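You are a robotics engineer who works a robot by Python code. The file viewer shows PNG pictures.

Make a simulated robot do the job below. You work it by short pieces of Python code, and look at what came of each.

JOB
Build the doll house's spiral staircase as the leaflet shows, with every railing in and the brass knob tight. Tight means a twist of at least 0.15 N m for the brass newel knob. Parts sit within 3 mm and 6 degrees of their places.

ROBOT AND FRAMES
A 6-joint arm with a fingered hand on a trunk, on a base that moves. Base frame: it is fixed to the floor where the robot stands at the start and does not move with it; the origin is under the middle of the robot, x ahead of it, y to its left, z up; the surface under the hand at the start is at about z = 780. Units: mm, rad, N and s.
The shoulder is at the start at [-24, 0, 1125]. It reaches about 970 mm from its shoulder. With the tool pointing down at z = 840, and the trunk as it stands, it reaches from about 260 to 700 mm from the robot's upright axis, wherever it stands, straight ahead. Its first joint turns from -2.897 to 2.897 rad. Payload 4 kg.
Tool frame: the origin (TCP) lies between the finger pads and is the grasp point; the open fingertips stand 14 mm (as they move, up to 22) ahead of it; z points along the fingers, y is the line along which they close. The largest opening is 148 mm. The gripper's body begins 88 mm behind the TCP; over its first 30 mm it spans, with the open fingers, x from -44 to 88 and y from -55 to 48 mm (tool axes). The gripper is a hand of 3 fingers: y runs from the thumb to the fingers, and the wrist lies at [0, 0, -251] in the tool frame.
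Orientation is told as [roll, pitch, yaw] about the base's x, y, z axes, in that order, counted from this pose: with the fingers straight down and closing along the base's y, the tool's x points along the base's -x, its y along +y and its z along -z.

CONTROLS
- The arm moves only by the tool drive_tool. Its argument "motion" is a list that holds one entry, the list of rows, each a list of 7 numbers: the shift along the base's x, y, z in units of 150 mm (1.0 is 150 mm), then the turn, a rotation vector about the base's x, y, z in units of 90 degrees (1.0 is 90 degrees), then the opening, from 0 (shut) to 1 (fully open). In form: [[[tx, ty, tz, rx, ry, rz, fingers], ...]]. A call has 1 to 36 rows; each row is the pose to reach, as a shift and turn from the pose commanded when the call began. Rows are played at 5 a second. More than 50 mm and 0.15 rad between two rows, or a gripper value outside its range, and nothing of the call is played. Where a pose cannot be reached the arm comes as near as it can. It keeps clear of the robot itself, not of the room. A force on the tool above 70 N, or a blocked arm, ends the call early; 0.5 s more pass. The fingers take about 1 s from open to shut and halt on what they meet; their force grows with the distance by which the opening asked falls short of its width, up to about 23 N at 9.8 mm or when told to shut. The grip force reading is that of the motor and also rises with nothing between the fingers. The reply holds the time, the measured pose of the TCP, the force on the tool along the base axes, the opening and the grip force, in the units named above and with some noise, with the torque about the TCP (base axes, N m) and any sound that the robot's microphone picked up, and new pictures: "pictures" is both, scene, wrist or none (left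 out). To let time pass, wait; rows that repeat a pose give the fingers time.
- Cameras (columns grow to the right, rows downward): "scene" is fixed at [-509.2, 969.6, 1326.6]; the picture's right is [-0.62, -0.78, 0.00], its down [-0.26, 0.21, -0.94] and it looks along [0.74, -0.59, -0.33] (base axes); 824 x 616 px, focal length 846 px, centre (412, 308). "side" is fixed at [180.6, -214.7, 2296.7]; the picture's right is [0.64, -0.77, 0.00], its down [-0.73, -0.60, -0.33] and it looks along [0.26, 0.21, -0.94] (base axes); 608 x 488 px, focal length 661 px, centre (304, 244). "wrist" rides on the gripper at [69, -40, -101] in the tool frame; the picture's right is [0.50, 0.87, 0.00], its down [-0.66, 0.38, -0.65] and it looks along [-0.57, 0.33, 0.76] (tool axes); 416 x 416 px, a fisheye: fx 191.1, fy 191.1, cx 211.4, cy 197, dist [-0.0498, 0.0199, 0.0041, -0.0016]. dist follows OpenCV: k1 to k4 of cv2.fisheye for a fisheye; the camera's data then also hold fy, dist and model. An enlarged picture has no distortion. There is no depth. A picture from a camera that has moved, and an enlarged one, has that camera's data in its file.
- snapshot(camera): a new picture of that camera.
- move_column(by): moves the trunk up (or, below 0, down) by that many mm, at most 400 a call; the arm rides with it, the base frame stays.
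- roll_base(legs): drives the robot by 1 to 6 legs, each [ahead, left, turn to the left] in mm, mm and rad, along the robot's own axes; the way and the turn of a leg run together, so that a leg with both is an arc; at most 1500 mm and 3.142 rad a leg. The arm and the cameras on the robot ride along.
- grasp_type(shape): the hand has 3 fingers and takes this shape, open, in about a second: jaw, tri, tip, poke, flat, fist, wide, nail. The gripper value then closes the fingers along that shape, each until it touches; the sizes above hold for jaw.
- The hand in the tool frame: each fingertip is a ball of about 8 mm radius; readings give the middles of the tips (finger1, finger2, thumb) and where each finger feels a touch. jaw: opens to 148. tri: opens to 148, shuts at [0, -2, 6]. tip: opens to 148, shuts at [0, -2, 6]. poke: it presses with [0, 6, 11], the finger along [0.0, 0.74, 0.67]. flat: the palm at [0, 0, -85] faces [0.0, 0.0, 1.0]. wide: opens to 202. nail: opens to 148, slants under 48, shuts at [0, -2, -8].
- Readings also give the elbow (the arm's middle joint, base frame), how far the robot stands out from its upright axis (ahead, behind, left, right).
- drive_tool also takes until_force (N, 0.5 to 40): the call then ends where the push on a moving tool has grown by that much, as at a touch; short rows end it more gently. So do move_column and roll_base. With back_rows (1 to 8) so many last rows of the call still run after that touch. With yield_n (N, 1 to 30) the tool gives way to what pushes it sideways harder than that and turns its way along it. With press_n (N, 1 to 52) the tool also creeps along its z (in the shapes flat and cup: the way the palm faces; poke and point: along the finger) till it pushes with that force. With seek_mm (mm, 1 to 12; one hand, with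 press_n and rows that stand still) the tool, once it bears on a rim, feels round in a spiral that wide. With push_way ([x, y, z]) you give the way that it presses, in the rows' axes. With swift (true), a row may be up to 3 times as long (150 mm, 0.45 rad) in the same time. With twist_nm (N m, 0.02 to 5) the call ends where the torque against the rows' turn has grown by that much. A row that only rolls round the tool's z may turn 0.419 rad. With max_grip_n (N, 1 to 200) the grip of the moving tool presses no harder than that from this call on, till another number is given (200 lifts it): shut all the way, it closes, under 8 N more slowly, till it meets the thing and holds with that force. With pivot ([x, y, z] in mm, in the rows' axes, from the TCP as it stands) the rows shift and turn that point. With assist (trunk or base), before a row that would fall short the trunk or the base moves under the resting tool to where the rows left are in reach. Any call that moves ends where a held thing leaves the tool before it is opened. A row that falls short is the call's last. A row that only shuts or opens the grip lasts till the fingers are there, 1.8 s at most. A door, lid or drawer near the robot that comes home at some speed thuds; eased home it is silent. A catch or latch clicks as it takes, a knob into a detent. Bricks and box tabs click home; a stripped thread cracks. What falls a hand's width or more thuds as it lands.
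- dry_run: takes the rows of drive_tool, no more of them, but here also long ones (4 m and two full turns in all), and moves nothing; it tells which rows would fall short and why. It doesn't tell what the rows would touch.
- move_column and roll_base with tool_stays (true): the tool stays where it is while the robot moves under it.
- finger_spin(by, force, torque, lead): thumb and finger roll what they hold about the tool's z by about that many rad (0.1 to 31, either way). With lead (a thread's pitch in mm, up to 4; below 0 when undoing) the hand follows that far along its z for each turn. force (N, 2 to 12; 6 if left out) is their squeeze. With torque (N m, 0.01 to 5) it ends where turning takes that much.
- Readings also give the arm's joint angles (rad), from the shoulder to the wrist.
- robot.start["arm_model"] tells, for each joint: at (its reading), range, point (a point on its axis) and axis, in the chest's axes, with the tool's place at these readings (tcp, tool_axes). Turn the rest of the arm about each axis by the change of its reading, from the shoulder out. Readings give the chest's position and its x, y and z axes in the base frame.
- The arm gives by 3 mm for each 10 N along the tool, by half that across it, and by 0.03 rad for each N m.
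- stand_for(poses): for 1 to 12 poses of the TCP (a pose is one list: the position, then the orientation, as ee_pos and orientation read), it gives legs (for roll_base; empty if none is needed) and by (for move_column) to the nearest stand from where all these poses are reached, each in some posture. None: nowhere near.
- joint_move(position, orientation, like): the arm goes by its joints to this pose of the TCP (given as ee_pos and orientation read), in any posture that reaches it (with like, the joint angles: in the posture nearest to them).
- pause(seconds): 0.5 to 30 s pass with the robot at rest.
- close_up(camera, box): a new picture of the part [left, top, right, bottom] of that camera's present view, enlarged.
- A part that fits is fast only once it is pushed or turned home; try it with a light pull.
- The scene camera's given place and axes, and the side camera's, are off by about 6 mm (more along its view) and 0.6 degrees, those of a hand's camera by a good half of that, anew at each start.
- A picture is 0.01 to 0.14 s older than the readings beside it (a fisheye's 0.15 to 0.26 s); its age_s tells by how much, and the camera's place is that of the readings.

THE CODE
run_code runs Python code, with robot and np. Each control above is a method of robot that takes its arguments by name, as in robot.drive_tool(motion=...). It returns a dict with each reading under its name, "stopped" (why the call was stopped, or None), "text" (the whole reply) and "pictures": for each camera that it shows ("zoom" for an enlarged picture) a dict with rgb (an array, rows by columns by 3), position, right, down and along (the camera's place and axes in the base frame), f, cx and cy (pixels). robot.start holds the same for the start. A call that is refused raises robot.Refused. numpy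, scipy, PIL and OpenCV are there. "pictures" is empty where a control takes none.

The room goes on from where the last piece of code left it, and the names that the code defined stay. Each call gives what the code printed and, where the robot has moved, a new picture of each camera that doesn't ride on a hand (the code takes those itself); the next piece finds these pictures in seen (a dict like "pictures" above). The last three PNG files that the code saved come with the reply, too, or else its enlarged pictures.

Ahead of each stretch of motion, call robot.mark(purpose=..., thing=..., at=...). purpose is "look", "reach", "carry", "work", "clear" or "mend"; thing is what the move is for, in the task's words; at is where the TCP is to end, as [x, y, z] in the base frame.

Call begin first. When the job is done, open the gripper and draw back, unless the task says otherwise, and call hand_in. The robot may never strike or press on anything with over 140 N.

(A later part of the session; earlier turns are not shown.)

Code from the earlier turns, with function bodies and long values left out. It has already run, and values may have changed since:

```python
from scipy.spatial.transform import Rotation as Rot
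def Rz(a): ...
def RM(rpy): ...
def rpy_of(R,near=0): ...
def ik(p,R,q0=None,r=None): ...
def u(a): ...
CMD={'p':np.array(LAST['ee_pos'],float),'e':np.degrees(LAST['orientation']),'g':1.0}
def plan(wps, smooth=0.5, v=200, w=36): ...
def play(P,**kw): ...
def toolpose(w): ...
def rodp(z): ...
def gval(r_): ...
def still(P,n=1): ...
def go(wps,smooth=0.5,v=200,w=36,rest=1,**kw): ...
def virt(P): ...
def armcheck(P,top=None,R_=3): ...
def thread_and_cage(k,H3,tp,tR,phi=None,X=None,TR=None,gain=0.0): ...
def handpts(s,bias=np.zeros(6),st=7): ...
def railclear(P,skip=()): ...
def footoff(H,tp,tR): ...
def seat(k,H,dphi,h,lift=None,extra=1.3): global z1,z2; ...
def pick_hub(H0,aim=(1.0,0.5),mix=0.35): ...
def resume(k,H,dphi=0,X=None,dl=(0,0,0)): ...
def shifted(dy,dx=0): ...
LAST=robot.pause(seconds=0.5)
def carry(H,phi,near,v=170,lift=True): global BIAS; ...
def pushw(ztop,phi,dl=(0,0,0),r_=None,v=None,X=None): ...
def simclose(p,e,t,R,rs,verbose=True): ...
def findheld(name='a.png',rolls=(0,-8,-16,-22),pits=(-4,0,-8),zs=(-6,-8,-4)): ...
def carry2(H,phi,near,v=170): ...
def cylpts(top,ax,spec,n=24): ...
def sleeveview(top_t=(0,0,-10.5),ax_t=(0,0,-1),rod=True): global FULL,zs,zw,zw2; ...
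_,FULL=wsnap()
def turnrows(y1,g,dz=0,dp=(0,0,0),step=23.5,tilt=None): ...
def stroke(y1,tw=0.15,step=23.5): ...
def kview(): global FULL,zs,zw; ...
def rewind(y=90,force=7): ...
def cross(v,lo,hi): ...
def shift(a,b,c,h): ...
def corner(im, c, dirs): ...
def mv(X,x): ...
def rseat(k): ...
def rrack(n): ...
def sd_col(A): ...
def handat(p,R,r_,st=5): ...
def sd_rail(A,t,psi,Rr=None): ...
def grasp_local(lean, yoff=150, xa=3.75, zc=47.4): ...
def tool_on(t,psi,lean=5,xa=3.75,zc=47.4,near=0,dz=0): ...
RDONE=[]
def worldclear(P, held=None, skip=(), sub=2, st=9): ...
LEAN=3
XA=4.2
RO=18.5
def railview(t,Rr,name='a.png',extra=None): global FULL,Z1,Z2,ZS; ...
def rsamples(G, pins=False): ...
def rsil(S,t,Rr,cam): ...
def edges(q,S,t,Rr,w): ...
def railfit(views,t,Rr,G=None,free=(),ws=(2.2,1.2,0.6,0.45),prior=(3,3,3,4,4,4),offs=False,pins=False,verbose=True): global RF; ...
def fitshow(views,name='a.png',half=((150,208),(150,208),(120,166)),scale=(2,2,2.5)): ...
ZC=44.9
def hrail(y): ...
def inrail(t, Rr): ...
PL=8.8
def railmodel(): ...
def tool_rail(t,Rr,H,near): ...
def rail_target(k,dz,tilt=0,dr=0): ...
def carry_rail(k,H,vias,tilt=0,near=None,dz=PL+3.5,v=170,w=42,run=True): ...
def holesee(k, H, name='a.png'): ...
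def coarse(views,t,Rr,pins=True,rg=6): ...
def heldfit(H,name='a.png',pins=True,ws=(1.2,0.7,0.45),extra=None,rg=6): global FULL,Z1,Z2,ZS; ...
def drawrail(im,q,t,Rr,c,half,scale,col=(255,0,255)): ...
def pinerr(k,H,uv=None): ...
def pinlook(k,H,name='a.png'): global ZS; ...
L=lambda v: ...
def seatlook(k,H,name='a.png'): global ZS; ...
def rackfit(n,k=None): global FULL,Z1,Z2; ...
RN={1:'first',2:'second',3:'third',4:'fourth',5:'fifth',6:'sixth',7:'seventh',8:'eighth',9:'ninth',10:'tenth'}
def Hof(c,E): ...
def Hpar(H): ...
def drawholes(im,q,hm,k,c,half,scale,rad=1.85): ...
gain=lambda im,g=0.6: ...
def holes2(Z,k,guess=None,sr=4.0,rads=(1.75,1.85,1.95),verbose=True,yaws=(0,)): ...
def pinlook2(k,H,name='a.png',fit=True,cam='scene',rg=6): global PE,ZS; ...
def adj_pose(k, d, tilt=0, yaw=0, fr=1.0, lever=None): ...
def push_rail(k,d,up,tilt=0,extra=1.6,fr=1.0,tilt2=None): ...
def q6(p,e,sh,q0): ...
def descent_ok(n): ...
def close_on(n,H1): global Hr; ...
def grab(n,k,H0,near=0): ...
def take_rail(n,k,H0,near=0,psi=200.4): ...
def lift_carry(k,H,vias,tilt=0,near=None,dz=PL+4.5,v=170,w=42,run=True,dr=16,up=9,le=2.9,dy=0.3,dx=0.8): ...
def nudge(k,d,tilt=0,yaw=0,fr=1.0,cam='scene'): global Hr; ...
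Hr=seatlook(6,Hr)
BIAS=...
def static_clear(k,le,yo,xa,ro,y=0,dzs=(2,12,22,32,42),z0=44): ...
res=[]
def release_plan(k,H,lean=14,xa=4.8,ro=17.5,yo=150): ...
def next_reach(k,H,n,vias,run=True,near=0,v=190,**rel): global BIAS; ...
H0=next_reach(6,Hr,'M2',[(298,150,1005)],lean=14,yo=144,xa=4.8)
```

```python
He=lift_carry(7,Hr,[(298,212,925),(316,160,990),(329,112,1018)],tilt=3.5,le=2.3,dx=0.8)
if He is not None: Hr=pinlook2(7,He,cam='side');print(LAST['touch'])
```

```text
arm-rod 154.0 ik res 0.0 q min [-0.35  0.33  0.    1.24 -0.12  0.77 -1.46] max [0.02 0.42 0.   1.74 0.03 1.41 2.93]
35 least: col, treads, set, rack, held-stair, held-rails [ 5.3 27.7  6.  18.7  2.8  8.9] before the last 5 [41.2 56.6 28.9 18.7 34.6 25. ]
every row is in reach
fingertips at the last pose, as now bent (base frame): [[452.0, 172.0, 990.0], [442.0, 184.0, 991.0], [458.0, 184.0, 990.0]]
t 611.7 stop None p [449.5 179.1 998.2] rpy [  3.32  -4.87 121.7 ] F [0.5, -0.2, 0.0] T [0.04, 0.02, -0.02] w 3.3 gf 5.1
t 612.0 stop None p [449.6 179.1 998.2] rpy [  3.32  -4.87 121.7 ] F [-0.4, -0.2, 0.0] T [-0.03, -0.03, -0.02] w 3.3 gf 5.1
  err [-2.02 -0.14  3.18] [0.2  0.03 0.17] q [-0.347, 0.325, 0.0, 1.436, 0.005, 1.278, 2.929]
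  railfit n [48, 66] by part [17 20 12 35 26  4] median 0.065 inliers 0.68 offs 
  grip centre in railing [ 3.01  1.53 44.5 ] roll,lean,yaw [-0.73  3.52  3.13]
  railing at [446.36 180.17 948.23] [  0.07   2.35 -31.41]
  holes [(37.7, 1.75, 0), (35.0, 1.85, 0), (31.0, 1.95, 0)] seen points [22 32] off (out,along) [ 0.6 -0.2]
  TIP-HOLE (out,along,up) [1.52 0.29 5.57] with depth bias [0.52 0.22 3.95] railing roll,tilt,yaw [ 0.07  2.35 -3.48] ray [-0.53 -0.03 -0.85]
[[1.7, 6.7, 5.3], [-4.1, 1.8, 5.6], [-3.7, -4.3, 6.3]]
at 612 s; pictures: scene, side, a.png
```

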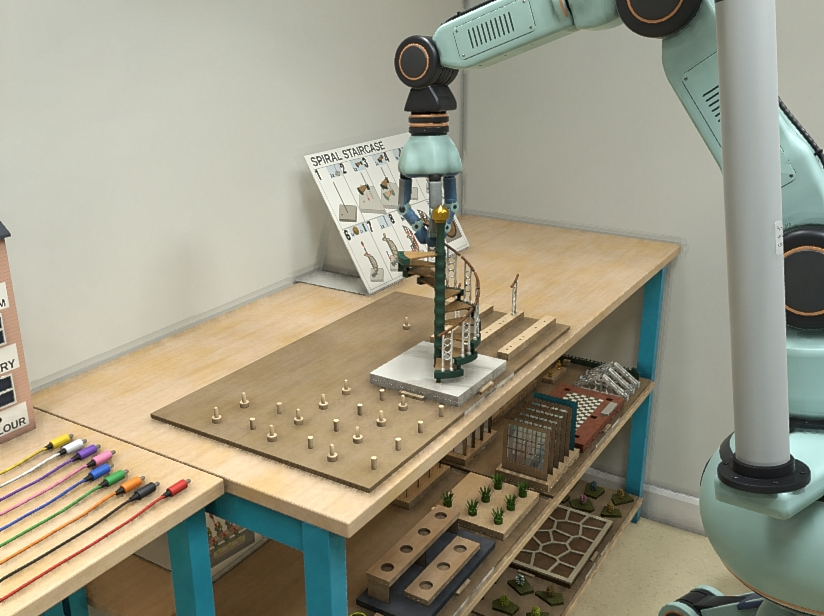

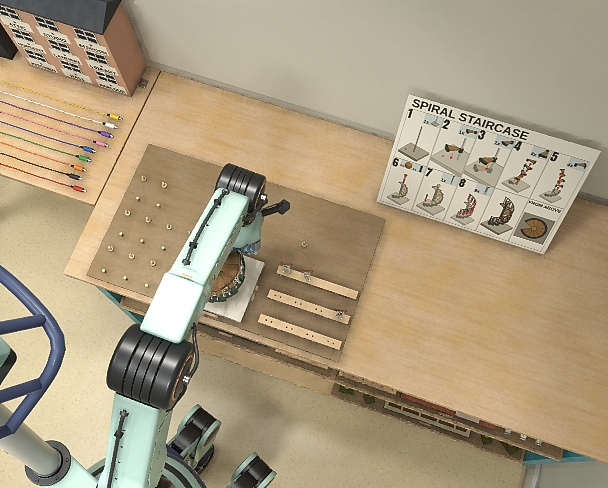

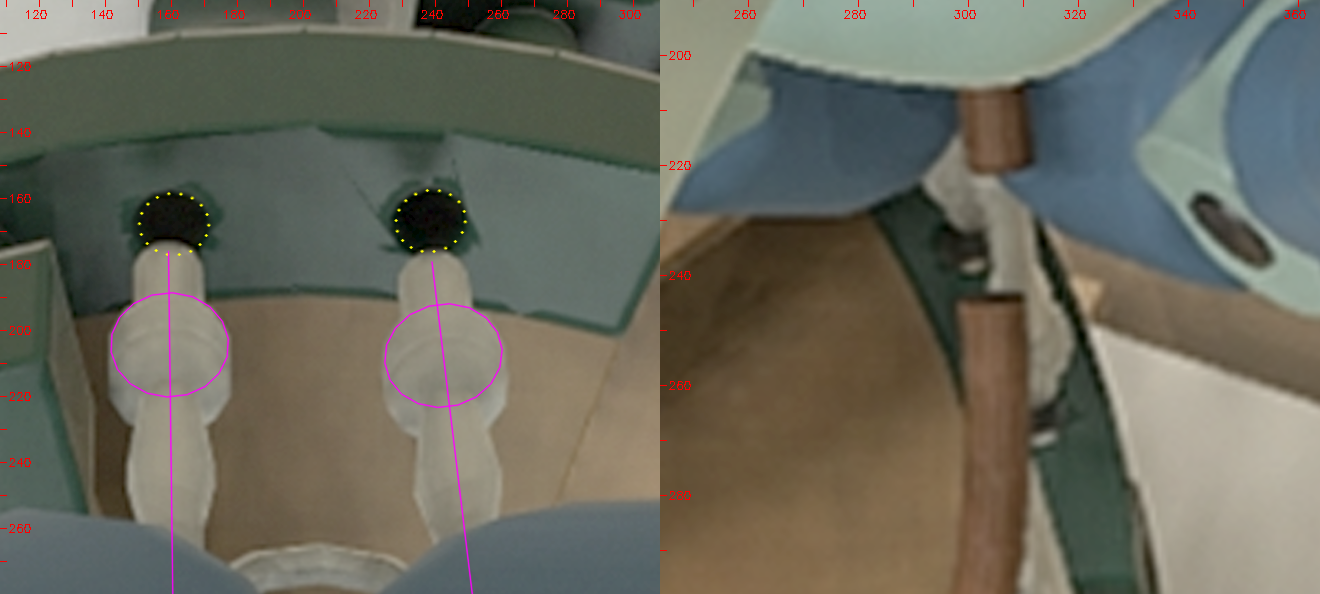

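```python
nudge(7,[-0.3,-0.2,-1.8],tilt=2.3,fr=0.9,cam='scene')
```

```text
[ 4.8 26.8  5.6 47.   1.5  8.9] [-0.28  0.35 -1.8 ] [0.04 0.07 3.13]
t 613.3 stop None p [451.9 178.9 994.2] rpy [  3.38  -4.76 124.79] F [0.6, -0.2, -0.1] T [0.0, 0.03, 0.02] w 3.3 gf 4.9
  err [ 0.56 -0.69  0.98] [0.22 0.07 0.14] q [-0.351, 0.332, 0.0, 1.433, 0.002, 1.278, 2.88]
  railfit n [46, 74] by part [19 17 13 38 29  4] median 0.05 inliers 0.73 offs 
  grip centre in railing [ 3.06  1.56 44.51] roll,lean,yaw [-0.68  3.57  3.  ]
  railing at [445.86 180.46 944.39] [  0.01   2.22 -28.17]
  holes [(19.4, 1.75, 0), (19.4, 1.85, 0), (19.8, 1.95, 0)] seen points [10 20] off (out,along) [ 0.  -0.5]
  TIP-HOLE (out,along,up) [1.56 0.57 1.73] with depth bias [0.57 0.46 0.12] railing roll,tilt,yaw [ 0.01  2.22 -0.24] ray [-0.52 -0.06 -0.85]
at 613 s; pictures: scene, side, a.png
```

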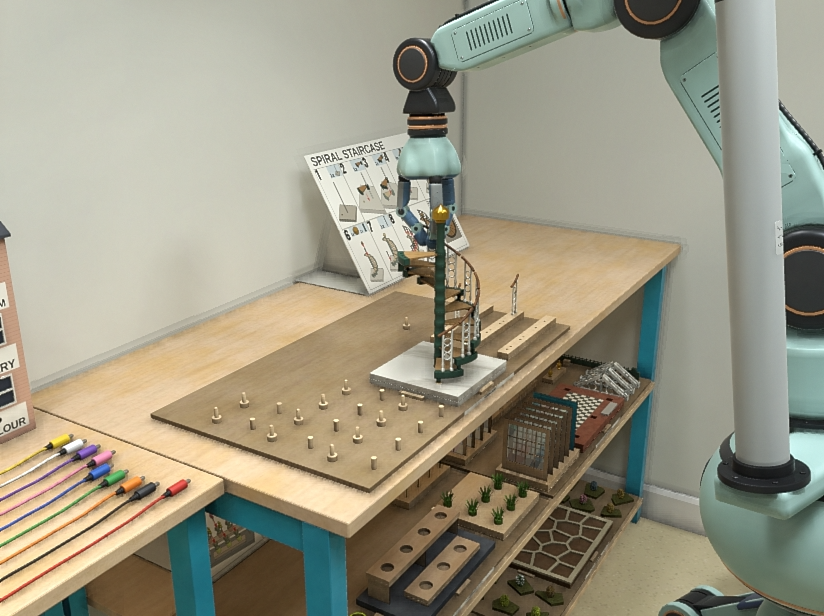

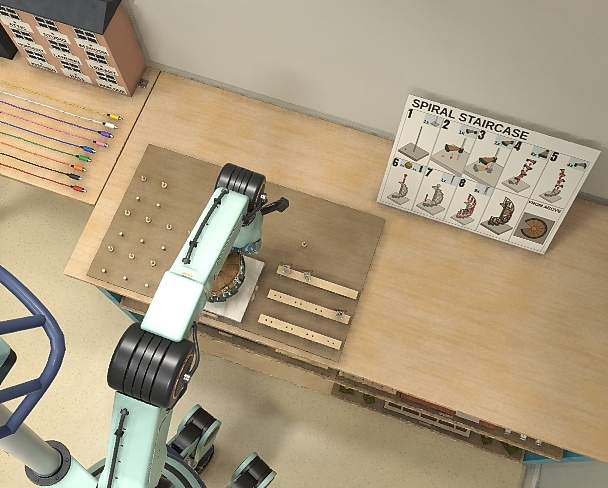

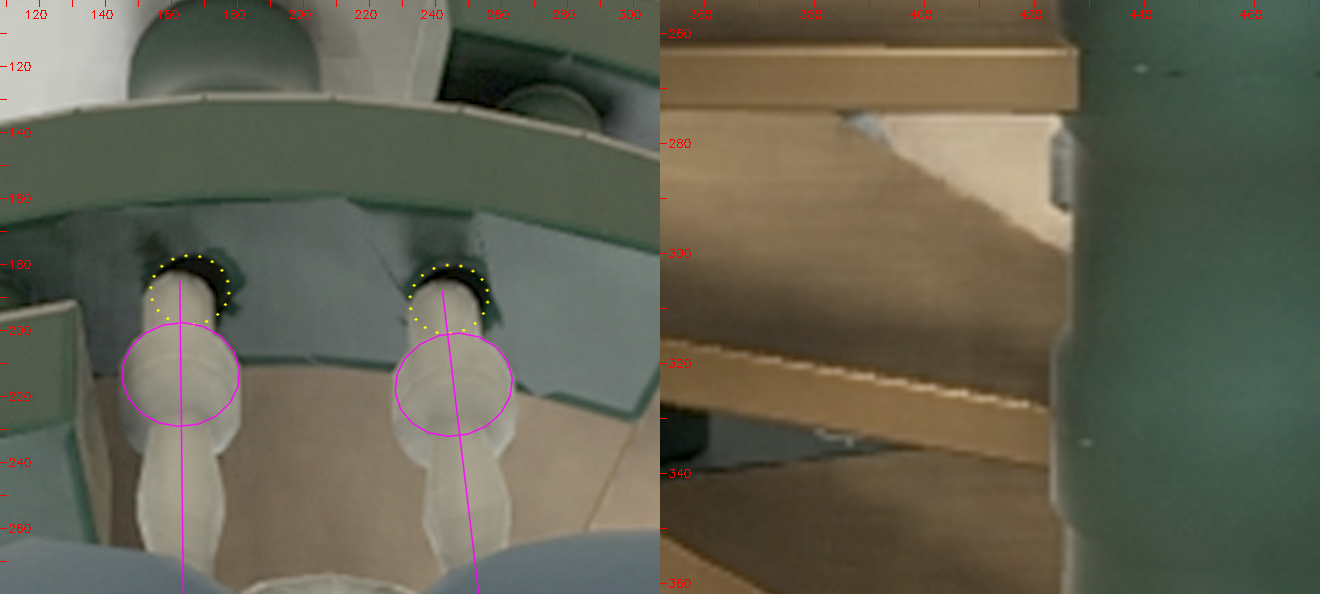

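```python
r=push_rail(7,[-0.8,-0.35],1.0,tilt=2.2,tilt2=1.6,extra=1.5);robot.pause(seconds=0.5) if r['stopped'] else None
Hr=seatlook(7,Hr)
res=[]
for le in (12,14,16):
  for yo in (144,150,156):
    for xa in (4.0,4.6,5.3):
      for ro in (16.5,17.5):
        c=static_clear(7,le,yo,xa,ro);res.append((c.min(),le,yo,xa,ro,*c))
res.sort(reverse=True);print(np.round(res[:8],1))
```

```text
[ 3.9 17.7  4.3 47.  -5.7  1.9]
t 615.3 stop None p [449.2 180.6 983.3] rpy [  3.21  -4.24 124.85] F [-0.2, -0.1, 2.8] T [-0.01, -0.03, 0.01] w 3.3 gf 4.6
  err [-0.73  0.62  1.32] [ 0.32  0.03 -0.07] q [-0.356, 0.333, 0.0, 1.463, -0.007, 1.243, 2.887]
  railfit n [56, 77] by part [19 20 24 38 32  0] median 0.054 inliers 0.86 offs 
  grip centre in railing [ 2.83  1.52 43.96] roll,lean,yaw [-0.76  3.71  3.04]
  railing at [446.07 181.58 934.79] [  0.01   1.63 -28.16]
  from seat [1.56 1.16 0.93] [ 0.01  1.63 -0.23] touch [True, True, True]
[[  3.3  16.  150.    4.   17.5   4.5   3.3   3.9]
 [  3.1  16.  156.    4.   17.5   5.1   3.1   5.7]
 [  3.   14.  156.    4.   17.5   3.1   3.    5.9]
 [  2.9  14.  150.    4.6  17.5   3.1   2.9   4.7]
 [  2.9  14.  144.    4.6  17.5   3.7   2.9   2.9]
 [  2.8  14.  156.    4.6  17.5   3.7   2.8   6.5]
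 [  2.7  16.  150.    4.6  17.5   5.1   2.7   4.5]
 [  2.7  16.  156.    4.6  17.5   5.7   2.7   6.3]]
at 615 s; pictures: scene, side, a.png
```

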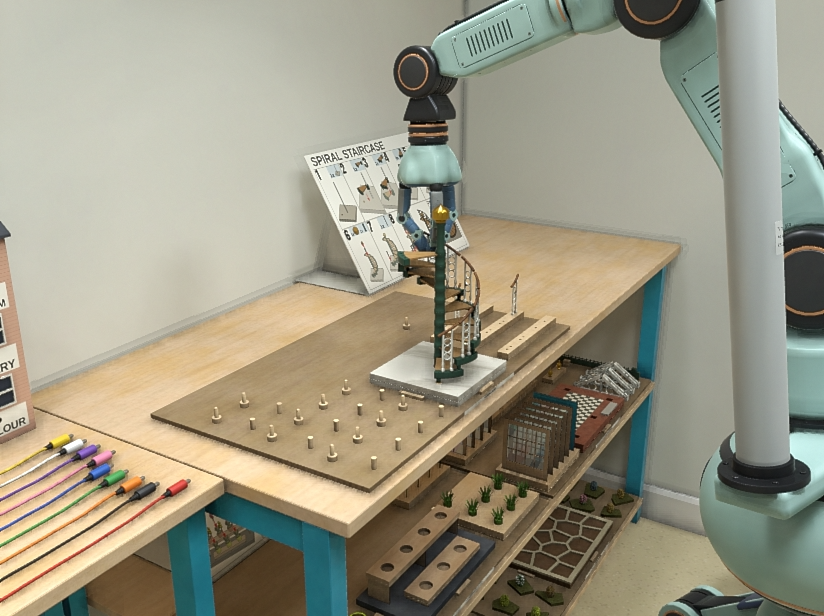

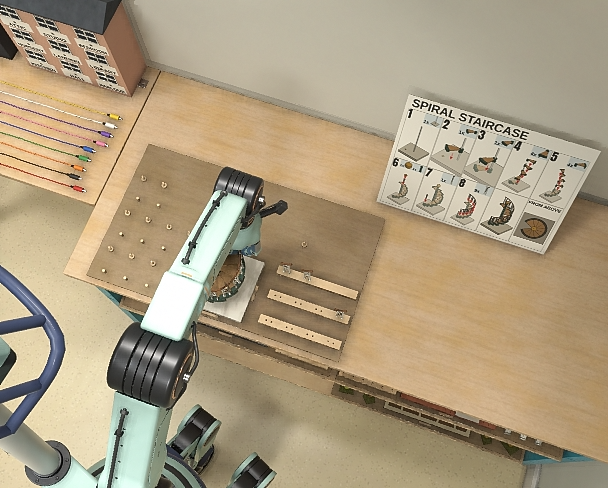

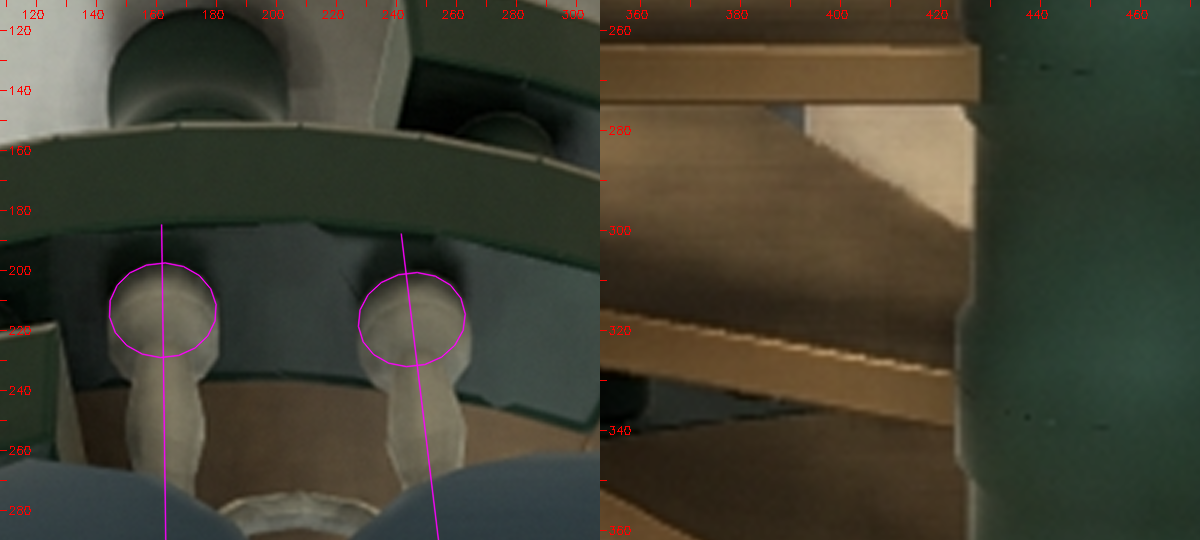

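```python
H0=next_reach(7,Hr,'M3',[(318,150,1030),(302,225,990)],lean=16,yo=152,xa=4.4)
```

```text
arm-rod 142.0 ik res 0.0 q min [-0.35  0.3   0.    1.   -0.2   0.89 -1.56] max [0.12 0.52 0.   1.63 0.14 1.67 2.87]
release [[2.3, 2.7, 3.3, 3.8, 4.8, 5.0, 8.0, 10.1], [17.9, 18.2, 18.6, 18.8, 20.2, 24.4, 30.5, 37.6], [0.1, 2.0, 3.1, 4.5, 3.0, 3.4, 4.4, 9.1]] 
way 32 [16.1 44.7 15.9 13.8] [54.1 79.3 35.8 13.8]
t 617.3 stop None p [ 450.1  178.3 1024.9] rpy [  7.39 -13.87 123.42] F [0.5, 1.5, -0.3] T [0.01, -0.03, 0.01] w 18.5 gf 0.1
  err [-1.27  0.57  1.01] [-0.28  0.22  0.29] q [-0.288, 0.393, 0.0, 1.26, 0.138, 1.504, 2.81]
t 624.1 stop None p [496.3 -57.6 895.3] rpy [ 1.6  -2.69 -9.28] F [0.2, -0.4, -0.2] T [0.0, 0.01, -0.01] w 20.4 gf 0.0
  err [-1.02  0.21  0.71] [ 0.1  -0.1   0.05] q [0.12, 0.384, 0.0, 1.632, 0.063, 0.89, -1.564]
  railfit n [203, 215] by part [163  40  46  60 109   0] median 0.021 inliers 0.97 offs 
  grip centre in railing [ 4.49  0.81 86.29] roll,lean,yaw [-0.12  3.05  0.68]
  railing at [501.96 -55.61 805.55] [0.48 0.63 2.55] [   0.16    0.04 -159.97]
at 624 s; pictures: scene, side, a.png
```

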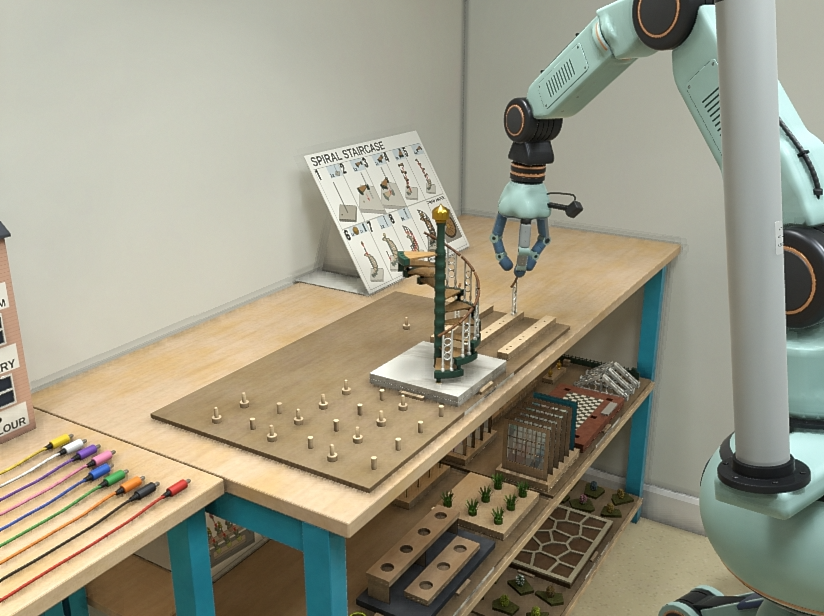

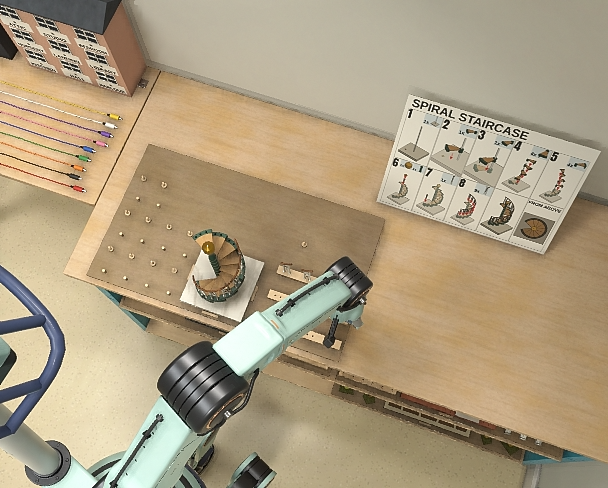

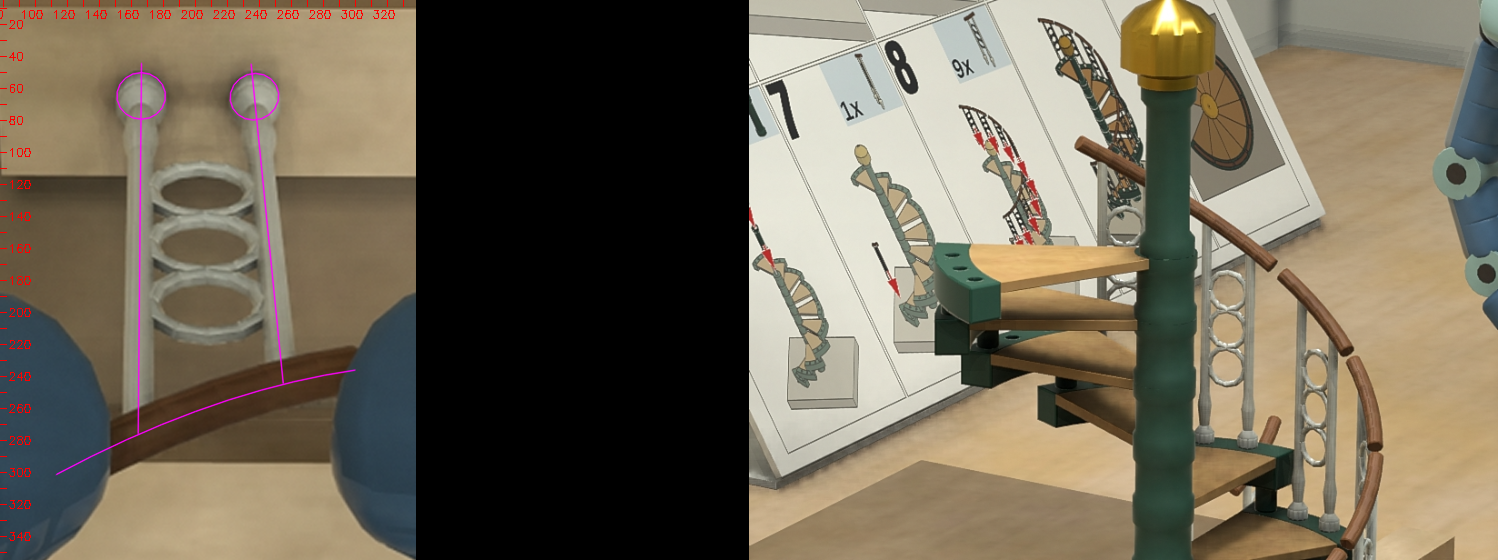

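```python
def take_rail(n,k,H0,near=0,psi=200.4):
    tp,tR=toolpose(FULL);t=tp+tR@H0[0]
    pg,eg=tool_on(t,psi,LEAN,XA-0.3,ZC,near=near);d=pg-tp+0.4*u(psi+90);d[:2]*=0.8;print('d',d)
    p=CMD['p'].copy();r=go([(p+d*[1,1,.2],None,None,25),(p+d,None,None,25)],smooth=0.3,until_force=2.5,rest=2)
    return None if r['stopped'] else r
ok=grab('M3',8,H0)
lift_carry(8,Hr,[(298,255,930),(325,175,1000),(355,115,1035)],tilt=3.2,le=3,run=False)
```

```text
descent clear [99. 99. 47. 47.]
d [  0.46   0.29 -41.39]
t 626.7 stop None p [498.1 -58.  853.2] rpy [ 1.6  -2.69 -9.34] F [0.5, 0.2, 0.7] T [0.01, -0.01, -0.01] w 20.4 gf 0.1
  err [ 0.31 -0.47 -0.01] [ 0.1  -0.1  -0.01] q [0.117, 0.449, 0.0, 1.66, 0.068, 0.798, -1.567]
  railfit n [143, 166] by part [143  20  23  29  94   0] median 0.032 inliers 0.91 offs 
  grip centre in railing [ 3.35  0.49 43.28] roll,lean,yaw [-0.13  3.17  0.85]
  railing at [500.58 -54.69 805.61] [-0.9   1.55  2.61] [   0.05    0.02 -160.15]
ease [0.   0.   1.22]
t 628.3 stop None p [498.2 -56.6 854.7] rpy [ 1.6  -2.69 -9.34] F [-0.5, -0.7, -0.2] T [0.01, 0.03, 0.02] w 5.7 gf 5.3
  err [0.41 0.93 0.28] [ 0.1  -0.1  -0.01] q [0.117, 0.447, 0.0, 1.66, 0.066, 0.801, -1.567]
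  railfit n [56, 61] by part [19 20 24 27 27  0] median 0.038 inliers 0.92 offs 
  grip centre in railing [ 2.    0.36 44.3 ] roll,lean,yaw [0.12 2.49 0.96]
  railing at [501.42 -56.62 805.26] [  -0.15    0.73 -160.26]
[[3.1, 5.2, 4.8], [-2.7, 1.6, 4.7], [-2.5, -5.4, 4.6]]
  arm-rod 168.0 ik res 0.0 q min [-0.42  0.37  0.    1.01 -0.12  0.81 -1.56] max [0.12 0.52 0.   1.65 0.06 1.54 2.47]
32 least: col, treads, set, rack, held-stair, held-rails [ 6.4 29.   5.6 47.   2.8  8.8] before the last 5 [56.3 66.1 34.9 47.  43.6 29.4]
every row is in reach
fingertips at the last pose, as now bent (base frame): [[462.0, 205.0, 1009.0], [448.0, 210.0, 1009.0], [462.0, 220.0, 1009.0]]
[[99. 99. 99. 99. 99. 99. 99. 99. 99. 92. 85. 84. 87. 95. 99. 99. 99. 99. 96. 94. 95. 82. 70. 56. 39. 23. 12.  7.  6.]
 [99. 99. 99. 99. 99. 99. 99. 99. 99. 99. 99. 99. 99. 99. 99. 99. 99. 96. 89. 84. 82. 80. 78. 66. 51. 41. 34. 30. 29.]
 [47. 47. 47. 47. 47. 47. 47. 47. 47. 47. 47. 47. 47. 47. 47. 47. 47. 47. 47. 47. 47. 47. 44. 35. 22. 13. 10.  6.  6.]
 [47. 47. 47. 47. 47. 47. 47. 47. 47. 47. 47. 47. 47. 47. 47. 47. 47. 47. 47. 47. 47. 47. 47. 47. 47. 47. 47. 47. 47.]
 [99. 99. 99. 99. 99. 99. 99. 99. 99. 99. 99. 99. 99. 99. 99. 99. 99. 93. 84. 76. 65. 57. 52. 44. 29. 12.  4.  3.  3.]
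 [96. 94. 85. 74. 65. 56. 47. 38. 31. 29. 30. 35. 42. 51. 59. 63. 70. 93. 83. 73. 64. 57. 52. 44. 31. 18. 11.  9.  9.]]
at 628 s; pictures: scene, side, a.png
```

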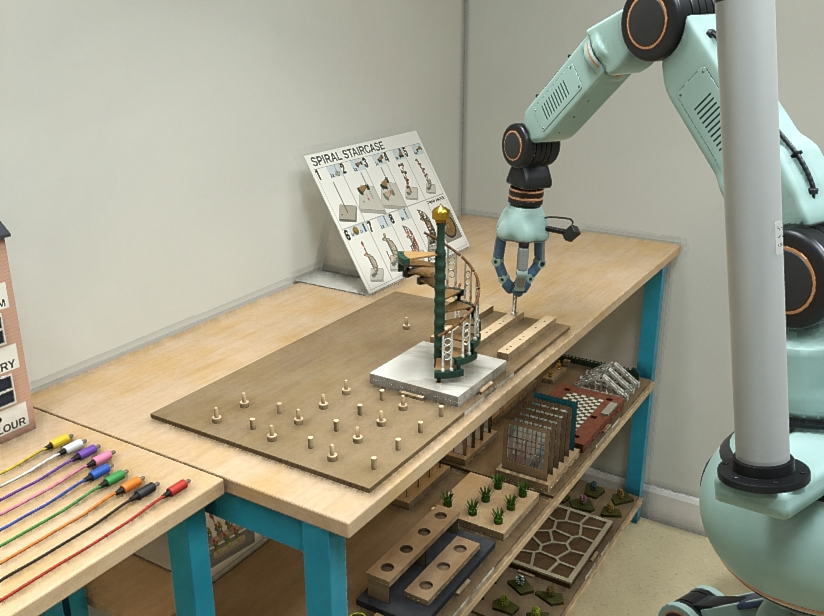

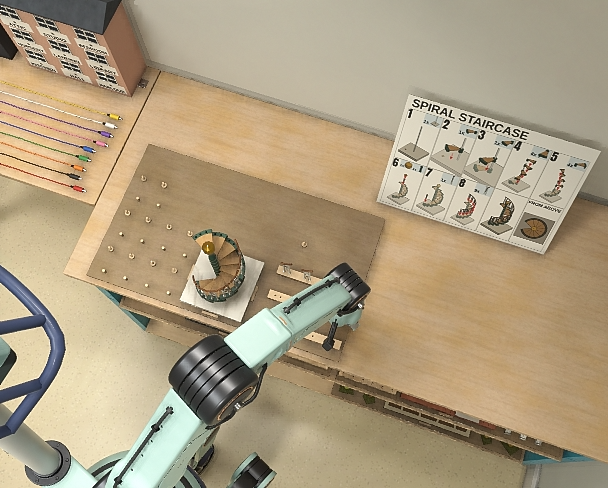

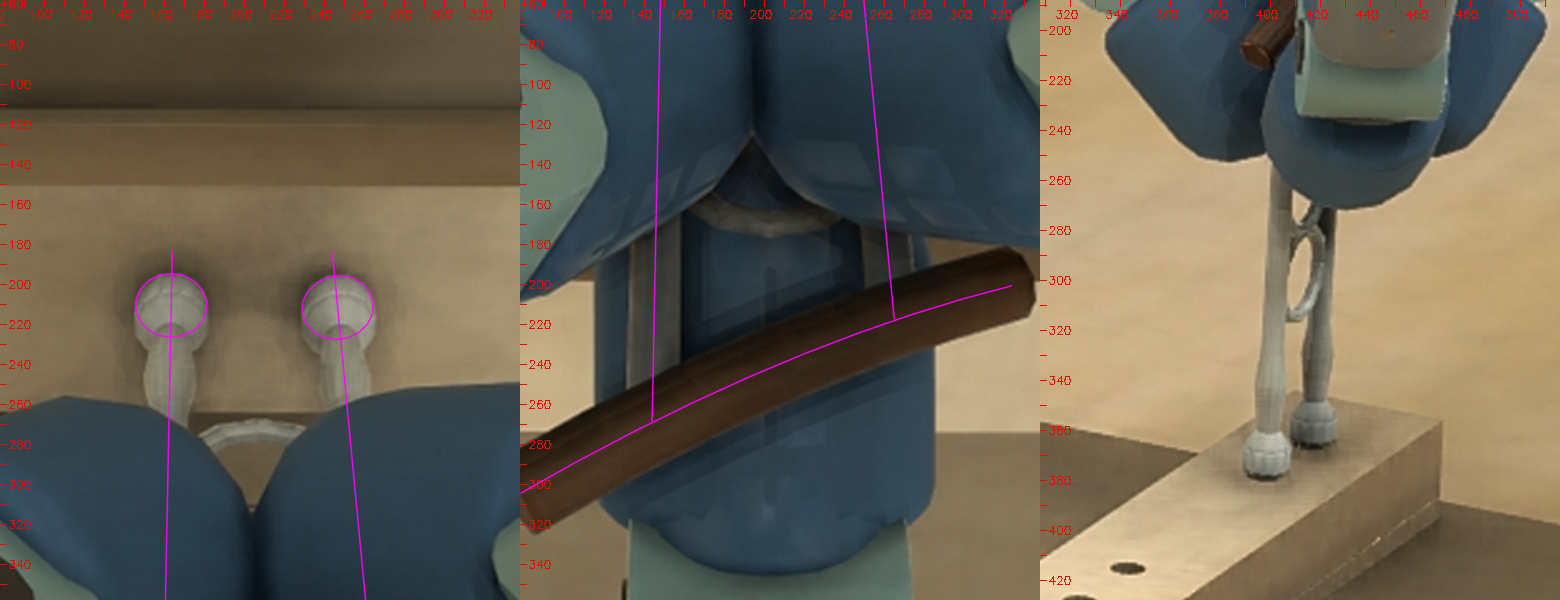

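```python
He=lift_carry(8,Hr,[(298,255,930),(325,175,1000),(355,115,1035)],tilt=3.2,le=3,dx=0.3,dz=PL+4)
if He is not None: Hr=pinlook2(8,He,cam='scene');print(LAST['touch'])
```

```text
arm-rod 167.0 ik res 0.0 q min [-0.42  0.37  0.    1.01 -0.12  0.81 -1.56] max [0.12 0.52 0.   1.65 0.06 1.54 2.47]
32 least: col, treads, set, rack, held-stair, held-rails [ 5.8 28.5  5.  47.   2.7  8.6] before the last 5 [55.6 65.4 34.3 47.  43.  29.4]
every row is in reach
fingertips at the last pose, as now bent (base frame): [[461.0, 205.0, 1008.0], [447.0, 210.0, 1009.0], [461.0, 220.0, 1008.0]]
t 635.2 stop None p [ 456.6  210.4 1014.2] rpy [  2.69  -5.67 152.46] F [-0.6, -0.1, -0.1] T [0.01, -0.02, 0.02] w 5.5 gf 5.6
  err [-0.95 -0.52  1.21] [ 0.14  0.02 -0.02] q [-0.419, 0.386, 0.0, 1.292, -0.028, 1.389, 2.471]
  railfit n [56, 55] by part [15 20 13 31 26  6] median 0.072 inliers 0.66 offs 
  grip centre in railing [ 2.07  1.08 44.48] roll,lean,yaw [0.18 3.75 3.99]
  railing at [451.94 210.55 965.89] [ 0.25  2.55 -1.35]
  holes [(43.6, 1.75, 0), (43.3, 1.85, 0), (43.7, 1.95, 0)] seen points [35 32] off (out,along) [-0.6  0. ]
  TIP-HOLE (out,along,up) [1.44 0.61 5.23] with depth bias [0.44 0.57 3.62] railing roll,tilt,yaw [ 0.25  2.55 -3.42] ray [-0.53 -0.03 -0.85]
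[[3.0, 7.9, 5.0], [-3.1, 2.0, 4.8], [-4.3, -5.4, 4.4]]
at 635 s; pictures: scene, side, a.png
```

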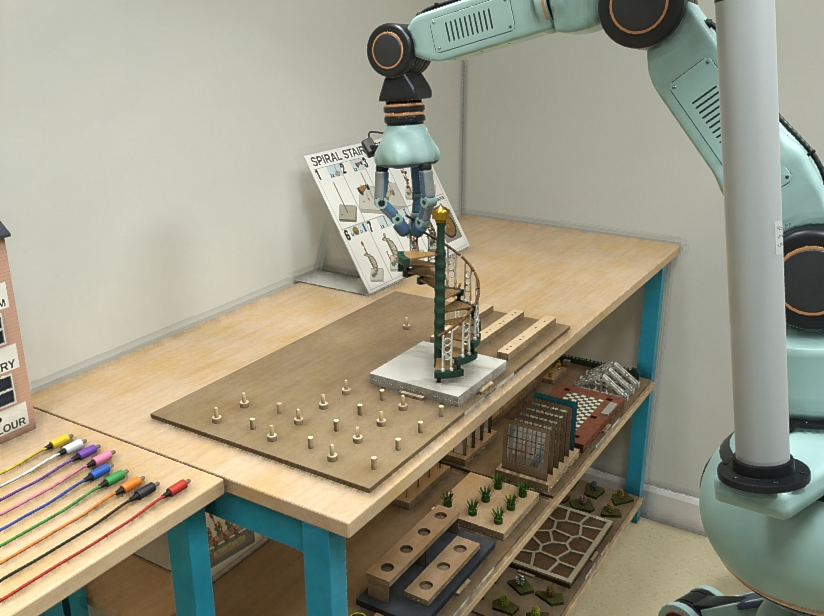

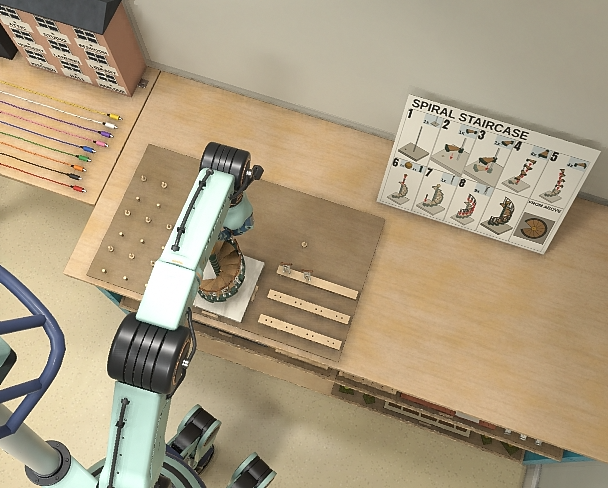

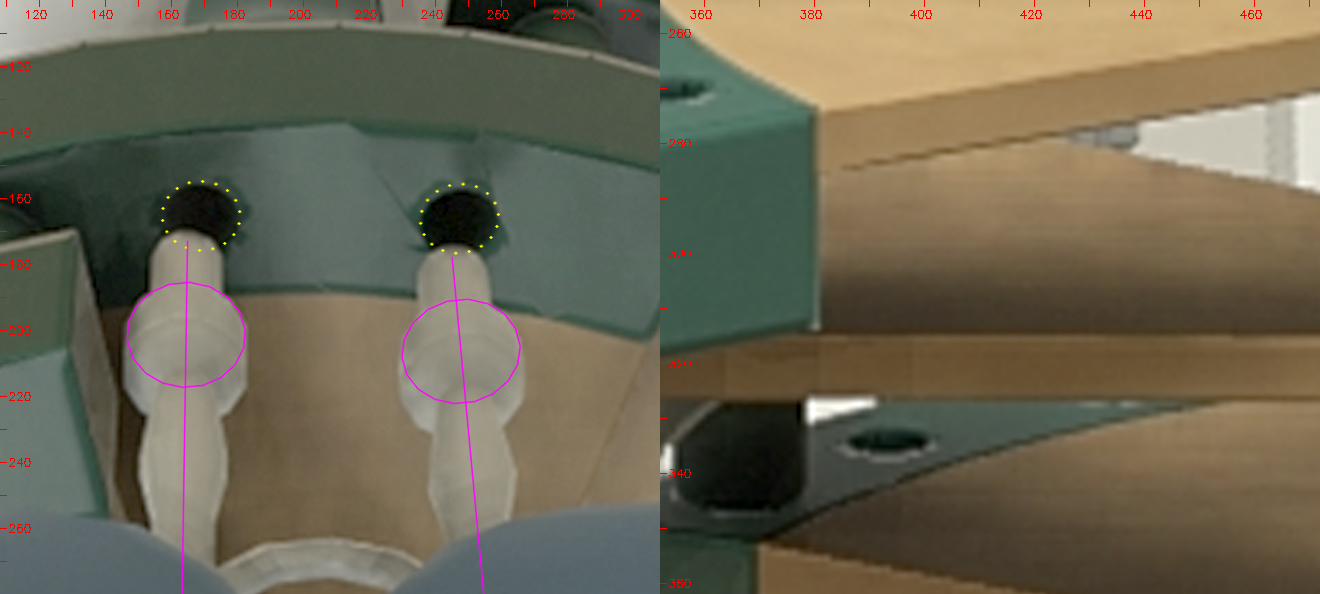

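```python
nudge(8,[-0.4,-0.5,-1.7],tilt=2.4,fr=0.9,cam='scene')
```

```text
[ 4.8 27.5  4.5 47.   1.6  8.3] [-0.57 -0.02 -1.69] [0.14 0.22 3.07]
t 636.5 stop None p [ 457.2  211.5 1012.5] rpy [  2.69  -5.21 155.67] F [-0.4, -0.4, -0.4] T [0.02, -0.01, 0.04] w 5.6 gf 4.9
  err [0.22 0.61 1.2 ] [0.   0.25 0.11] q [-0.422, 0.387, 0.0, 1.295, -0.04, 1.384, 2.424]
  railfit n [53, 57] by part [15 20 13 30 28  4] median 0.062 inliers 0.69 offs 
  grip centre in railing [ 1.9   1.07 44.29] roll,lean,yaw [0.24 3.64 3.77]
  railing at [452.88 209.8  962.38] [-0.05  2.35  1.97]
  holes [(21.6, 1.75, 0), (22.1, 1.85, 0), (21.4, 1.95, 0)] seen points [16 21] off (out,along) [ 0.3 -0.9]
  TIP-HOLE (out,along,up) [1.48 0.65 1.72] with depth bias [0.5  0.54 0.1 ] railing roll,tilt,yaw [-0.05  2.35 -0.1 ] ray [-0.52 -0.06 -0.85]
at 637 s; pictures: scene, side, a.png
```

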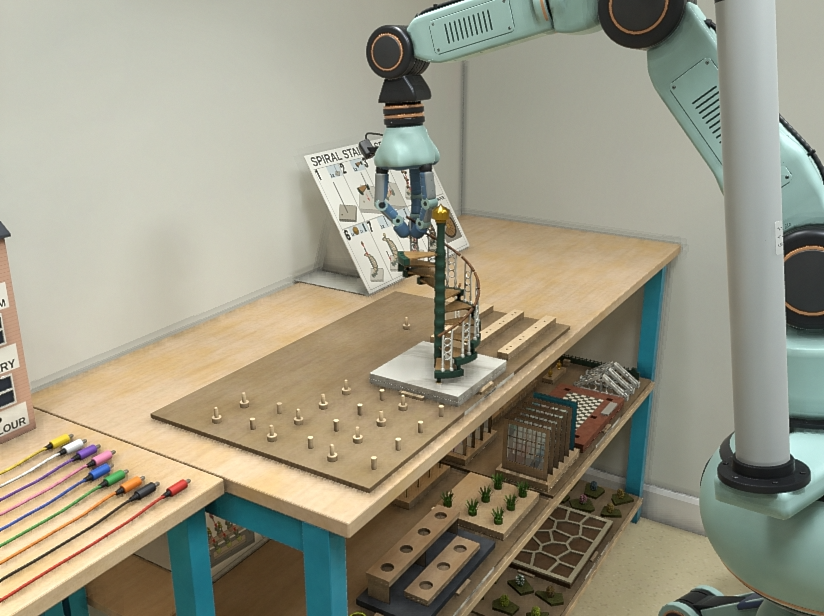

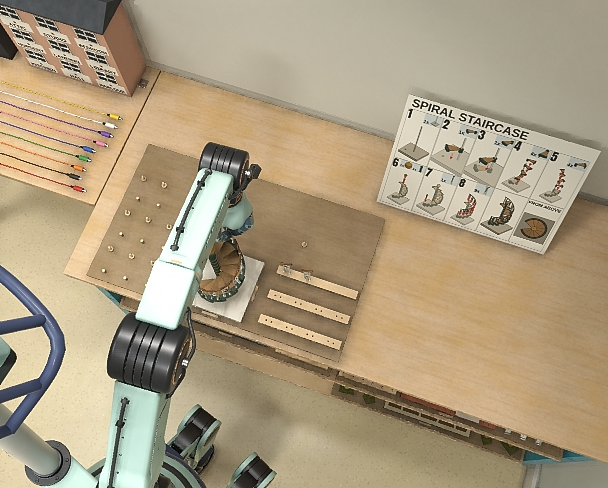

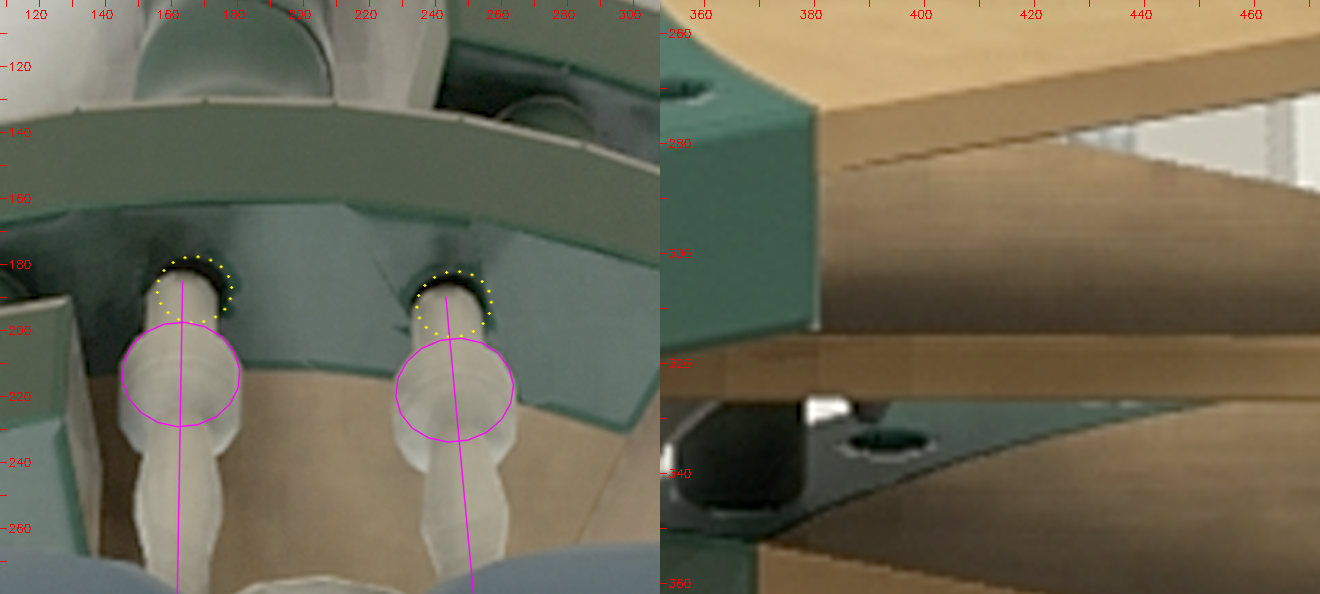

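```python
r=push_rail(8,[-0.75,-0.3],0.9,tilt=2.3,tilt2=2.0,extra=1.5)
Hr=seatlook(8,Hr)
res=[]
for le in (12,14,16):
  for yo in (144,150,156):
    for xa in (4.0,4.6,5.3):
      for ro in (16.5,17.5):
        c=static_clear(8,le,yo,xa,ro);res.append((c.min(),le,yo,xa,ro,*c))
res.sort(reverse=True);print(np.round(res[:6],1))
next_reach(8,Hr,'B1',[(345,140,1045),(325,180,1000)],lean=15,yo=152,xa=4.4,run=False)
```

```text
[ 2.9 17.8  3.3 47.  -5.6  2.1]
t 638.5 stop None p [ 456.6  210.6 1001.5] rpy [  2.69  -5.21 155.67] F [0.1, 0.0, 1.5] T [0.02, 0.0, 0.01] w 5.7 gf 4.7
  err [0.71 0.09 1.38] [ 0.2  -0.03 -0.  ] q [-0.421, 0.389, 0.0, 1.321, -0.04, 1.354, 2.423]
  railfit n [59, 56] by part [13 20 23 27 32  0] median 0.052 inliers 0.8 offs 
  grip centre in railing [ 1.96  1.11 44.01] roll,lean,yaw [0.16 3.42 3.81]
  railing at [451.45 210.8  952.48] [0.07 2.45 1.9 ]
  from seat [0.75 0.82 0.61] [ 0.07  2.45 -0.17] touch [True, True, True]
[[  3.3  16.  150.    4.   17.5   4.9   3.3   3.9]
 [  3.1  16.  156.    4.   17.5   5.5   3.1   5.7]
 [  3.   14.  156.    4.   17.5   3.3   3.    5.9]
 [  2.9  14.  150.    4.6  17.5   3.3   2.9   4.7]
 [  2.9  14.  144.    4.6  17.5   3.9   2.9   2.9]
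 [  2.8  14.  156.    4.6  17.5   3.9   2.8   6.5]]
  arm-rod 148.0 ik res 0.0 q min [-0.42  0.39  0.    0.73 -0.22  0.93 -1.3 ] max [-0.11  0.66  0.    1.53  0.02  1.82  2.42]
release [[0.5, 0.8, 1.8, 3.2, 6.2, 8.0, 10.3, 12.6], [17.9, 18.2, 18.7, 20.0, 23.4, 30.1, 39.7, 48.0], [0.0, 2.0, 3.2, 4.7, 3.0, 3.8, 4.6, 9.4]] 
way 29 [18.7 54.5 15.6 13.8] [55.  78.  34.7 13.8]
[[19. 29. 43. 55. 65. 77. 90. 98. 92. 87. 84. 83. 84. 88. 90. 78. 67. 59. 56. 57. 63. 75. 90. 99. 99. 99. 99. 99. 99.]
 [55. 62. 72. 78. 81. 84. 88. 93. 96. 92. 91. 91. 93. 97. 99. 99. 99. 99. 99. 97. 96. 91. 85. 82. 80. 80. 80. 79. 78.]
 [16. 19. 26. 35. 42. 47. 47. 47. 47. 47. 47. 47. 47. 47. 47. 47. 47. 47. 47. 47. 47. 47. 47. 47. 47. 47. 47. 47. 47.]
 [47. 47. 47. 47. 47. 47. 47. 47. 47. 47. 47. 47. 47. 47. 47. 47. 47. 47. 47. 47. 47. 47. 47. 47. 43. 36. 25. 16. 14.]]
at 639 s; pictures: scene, side, a.png
```

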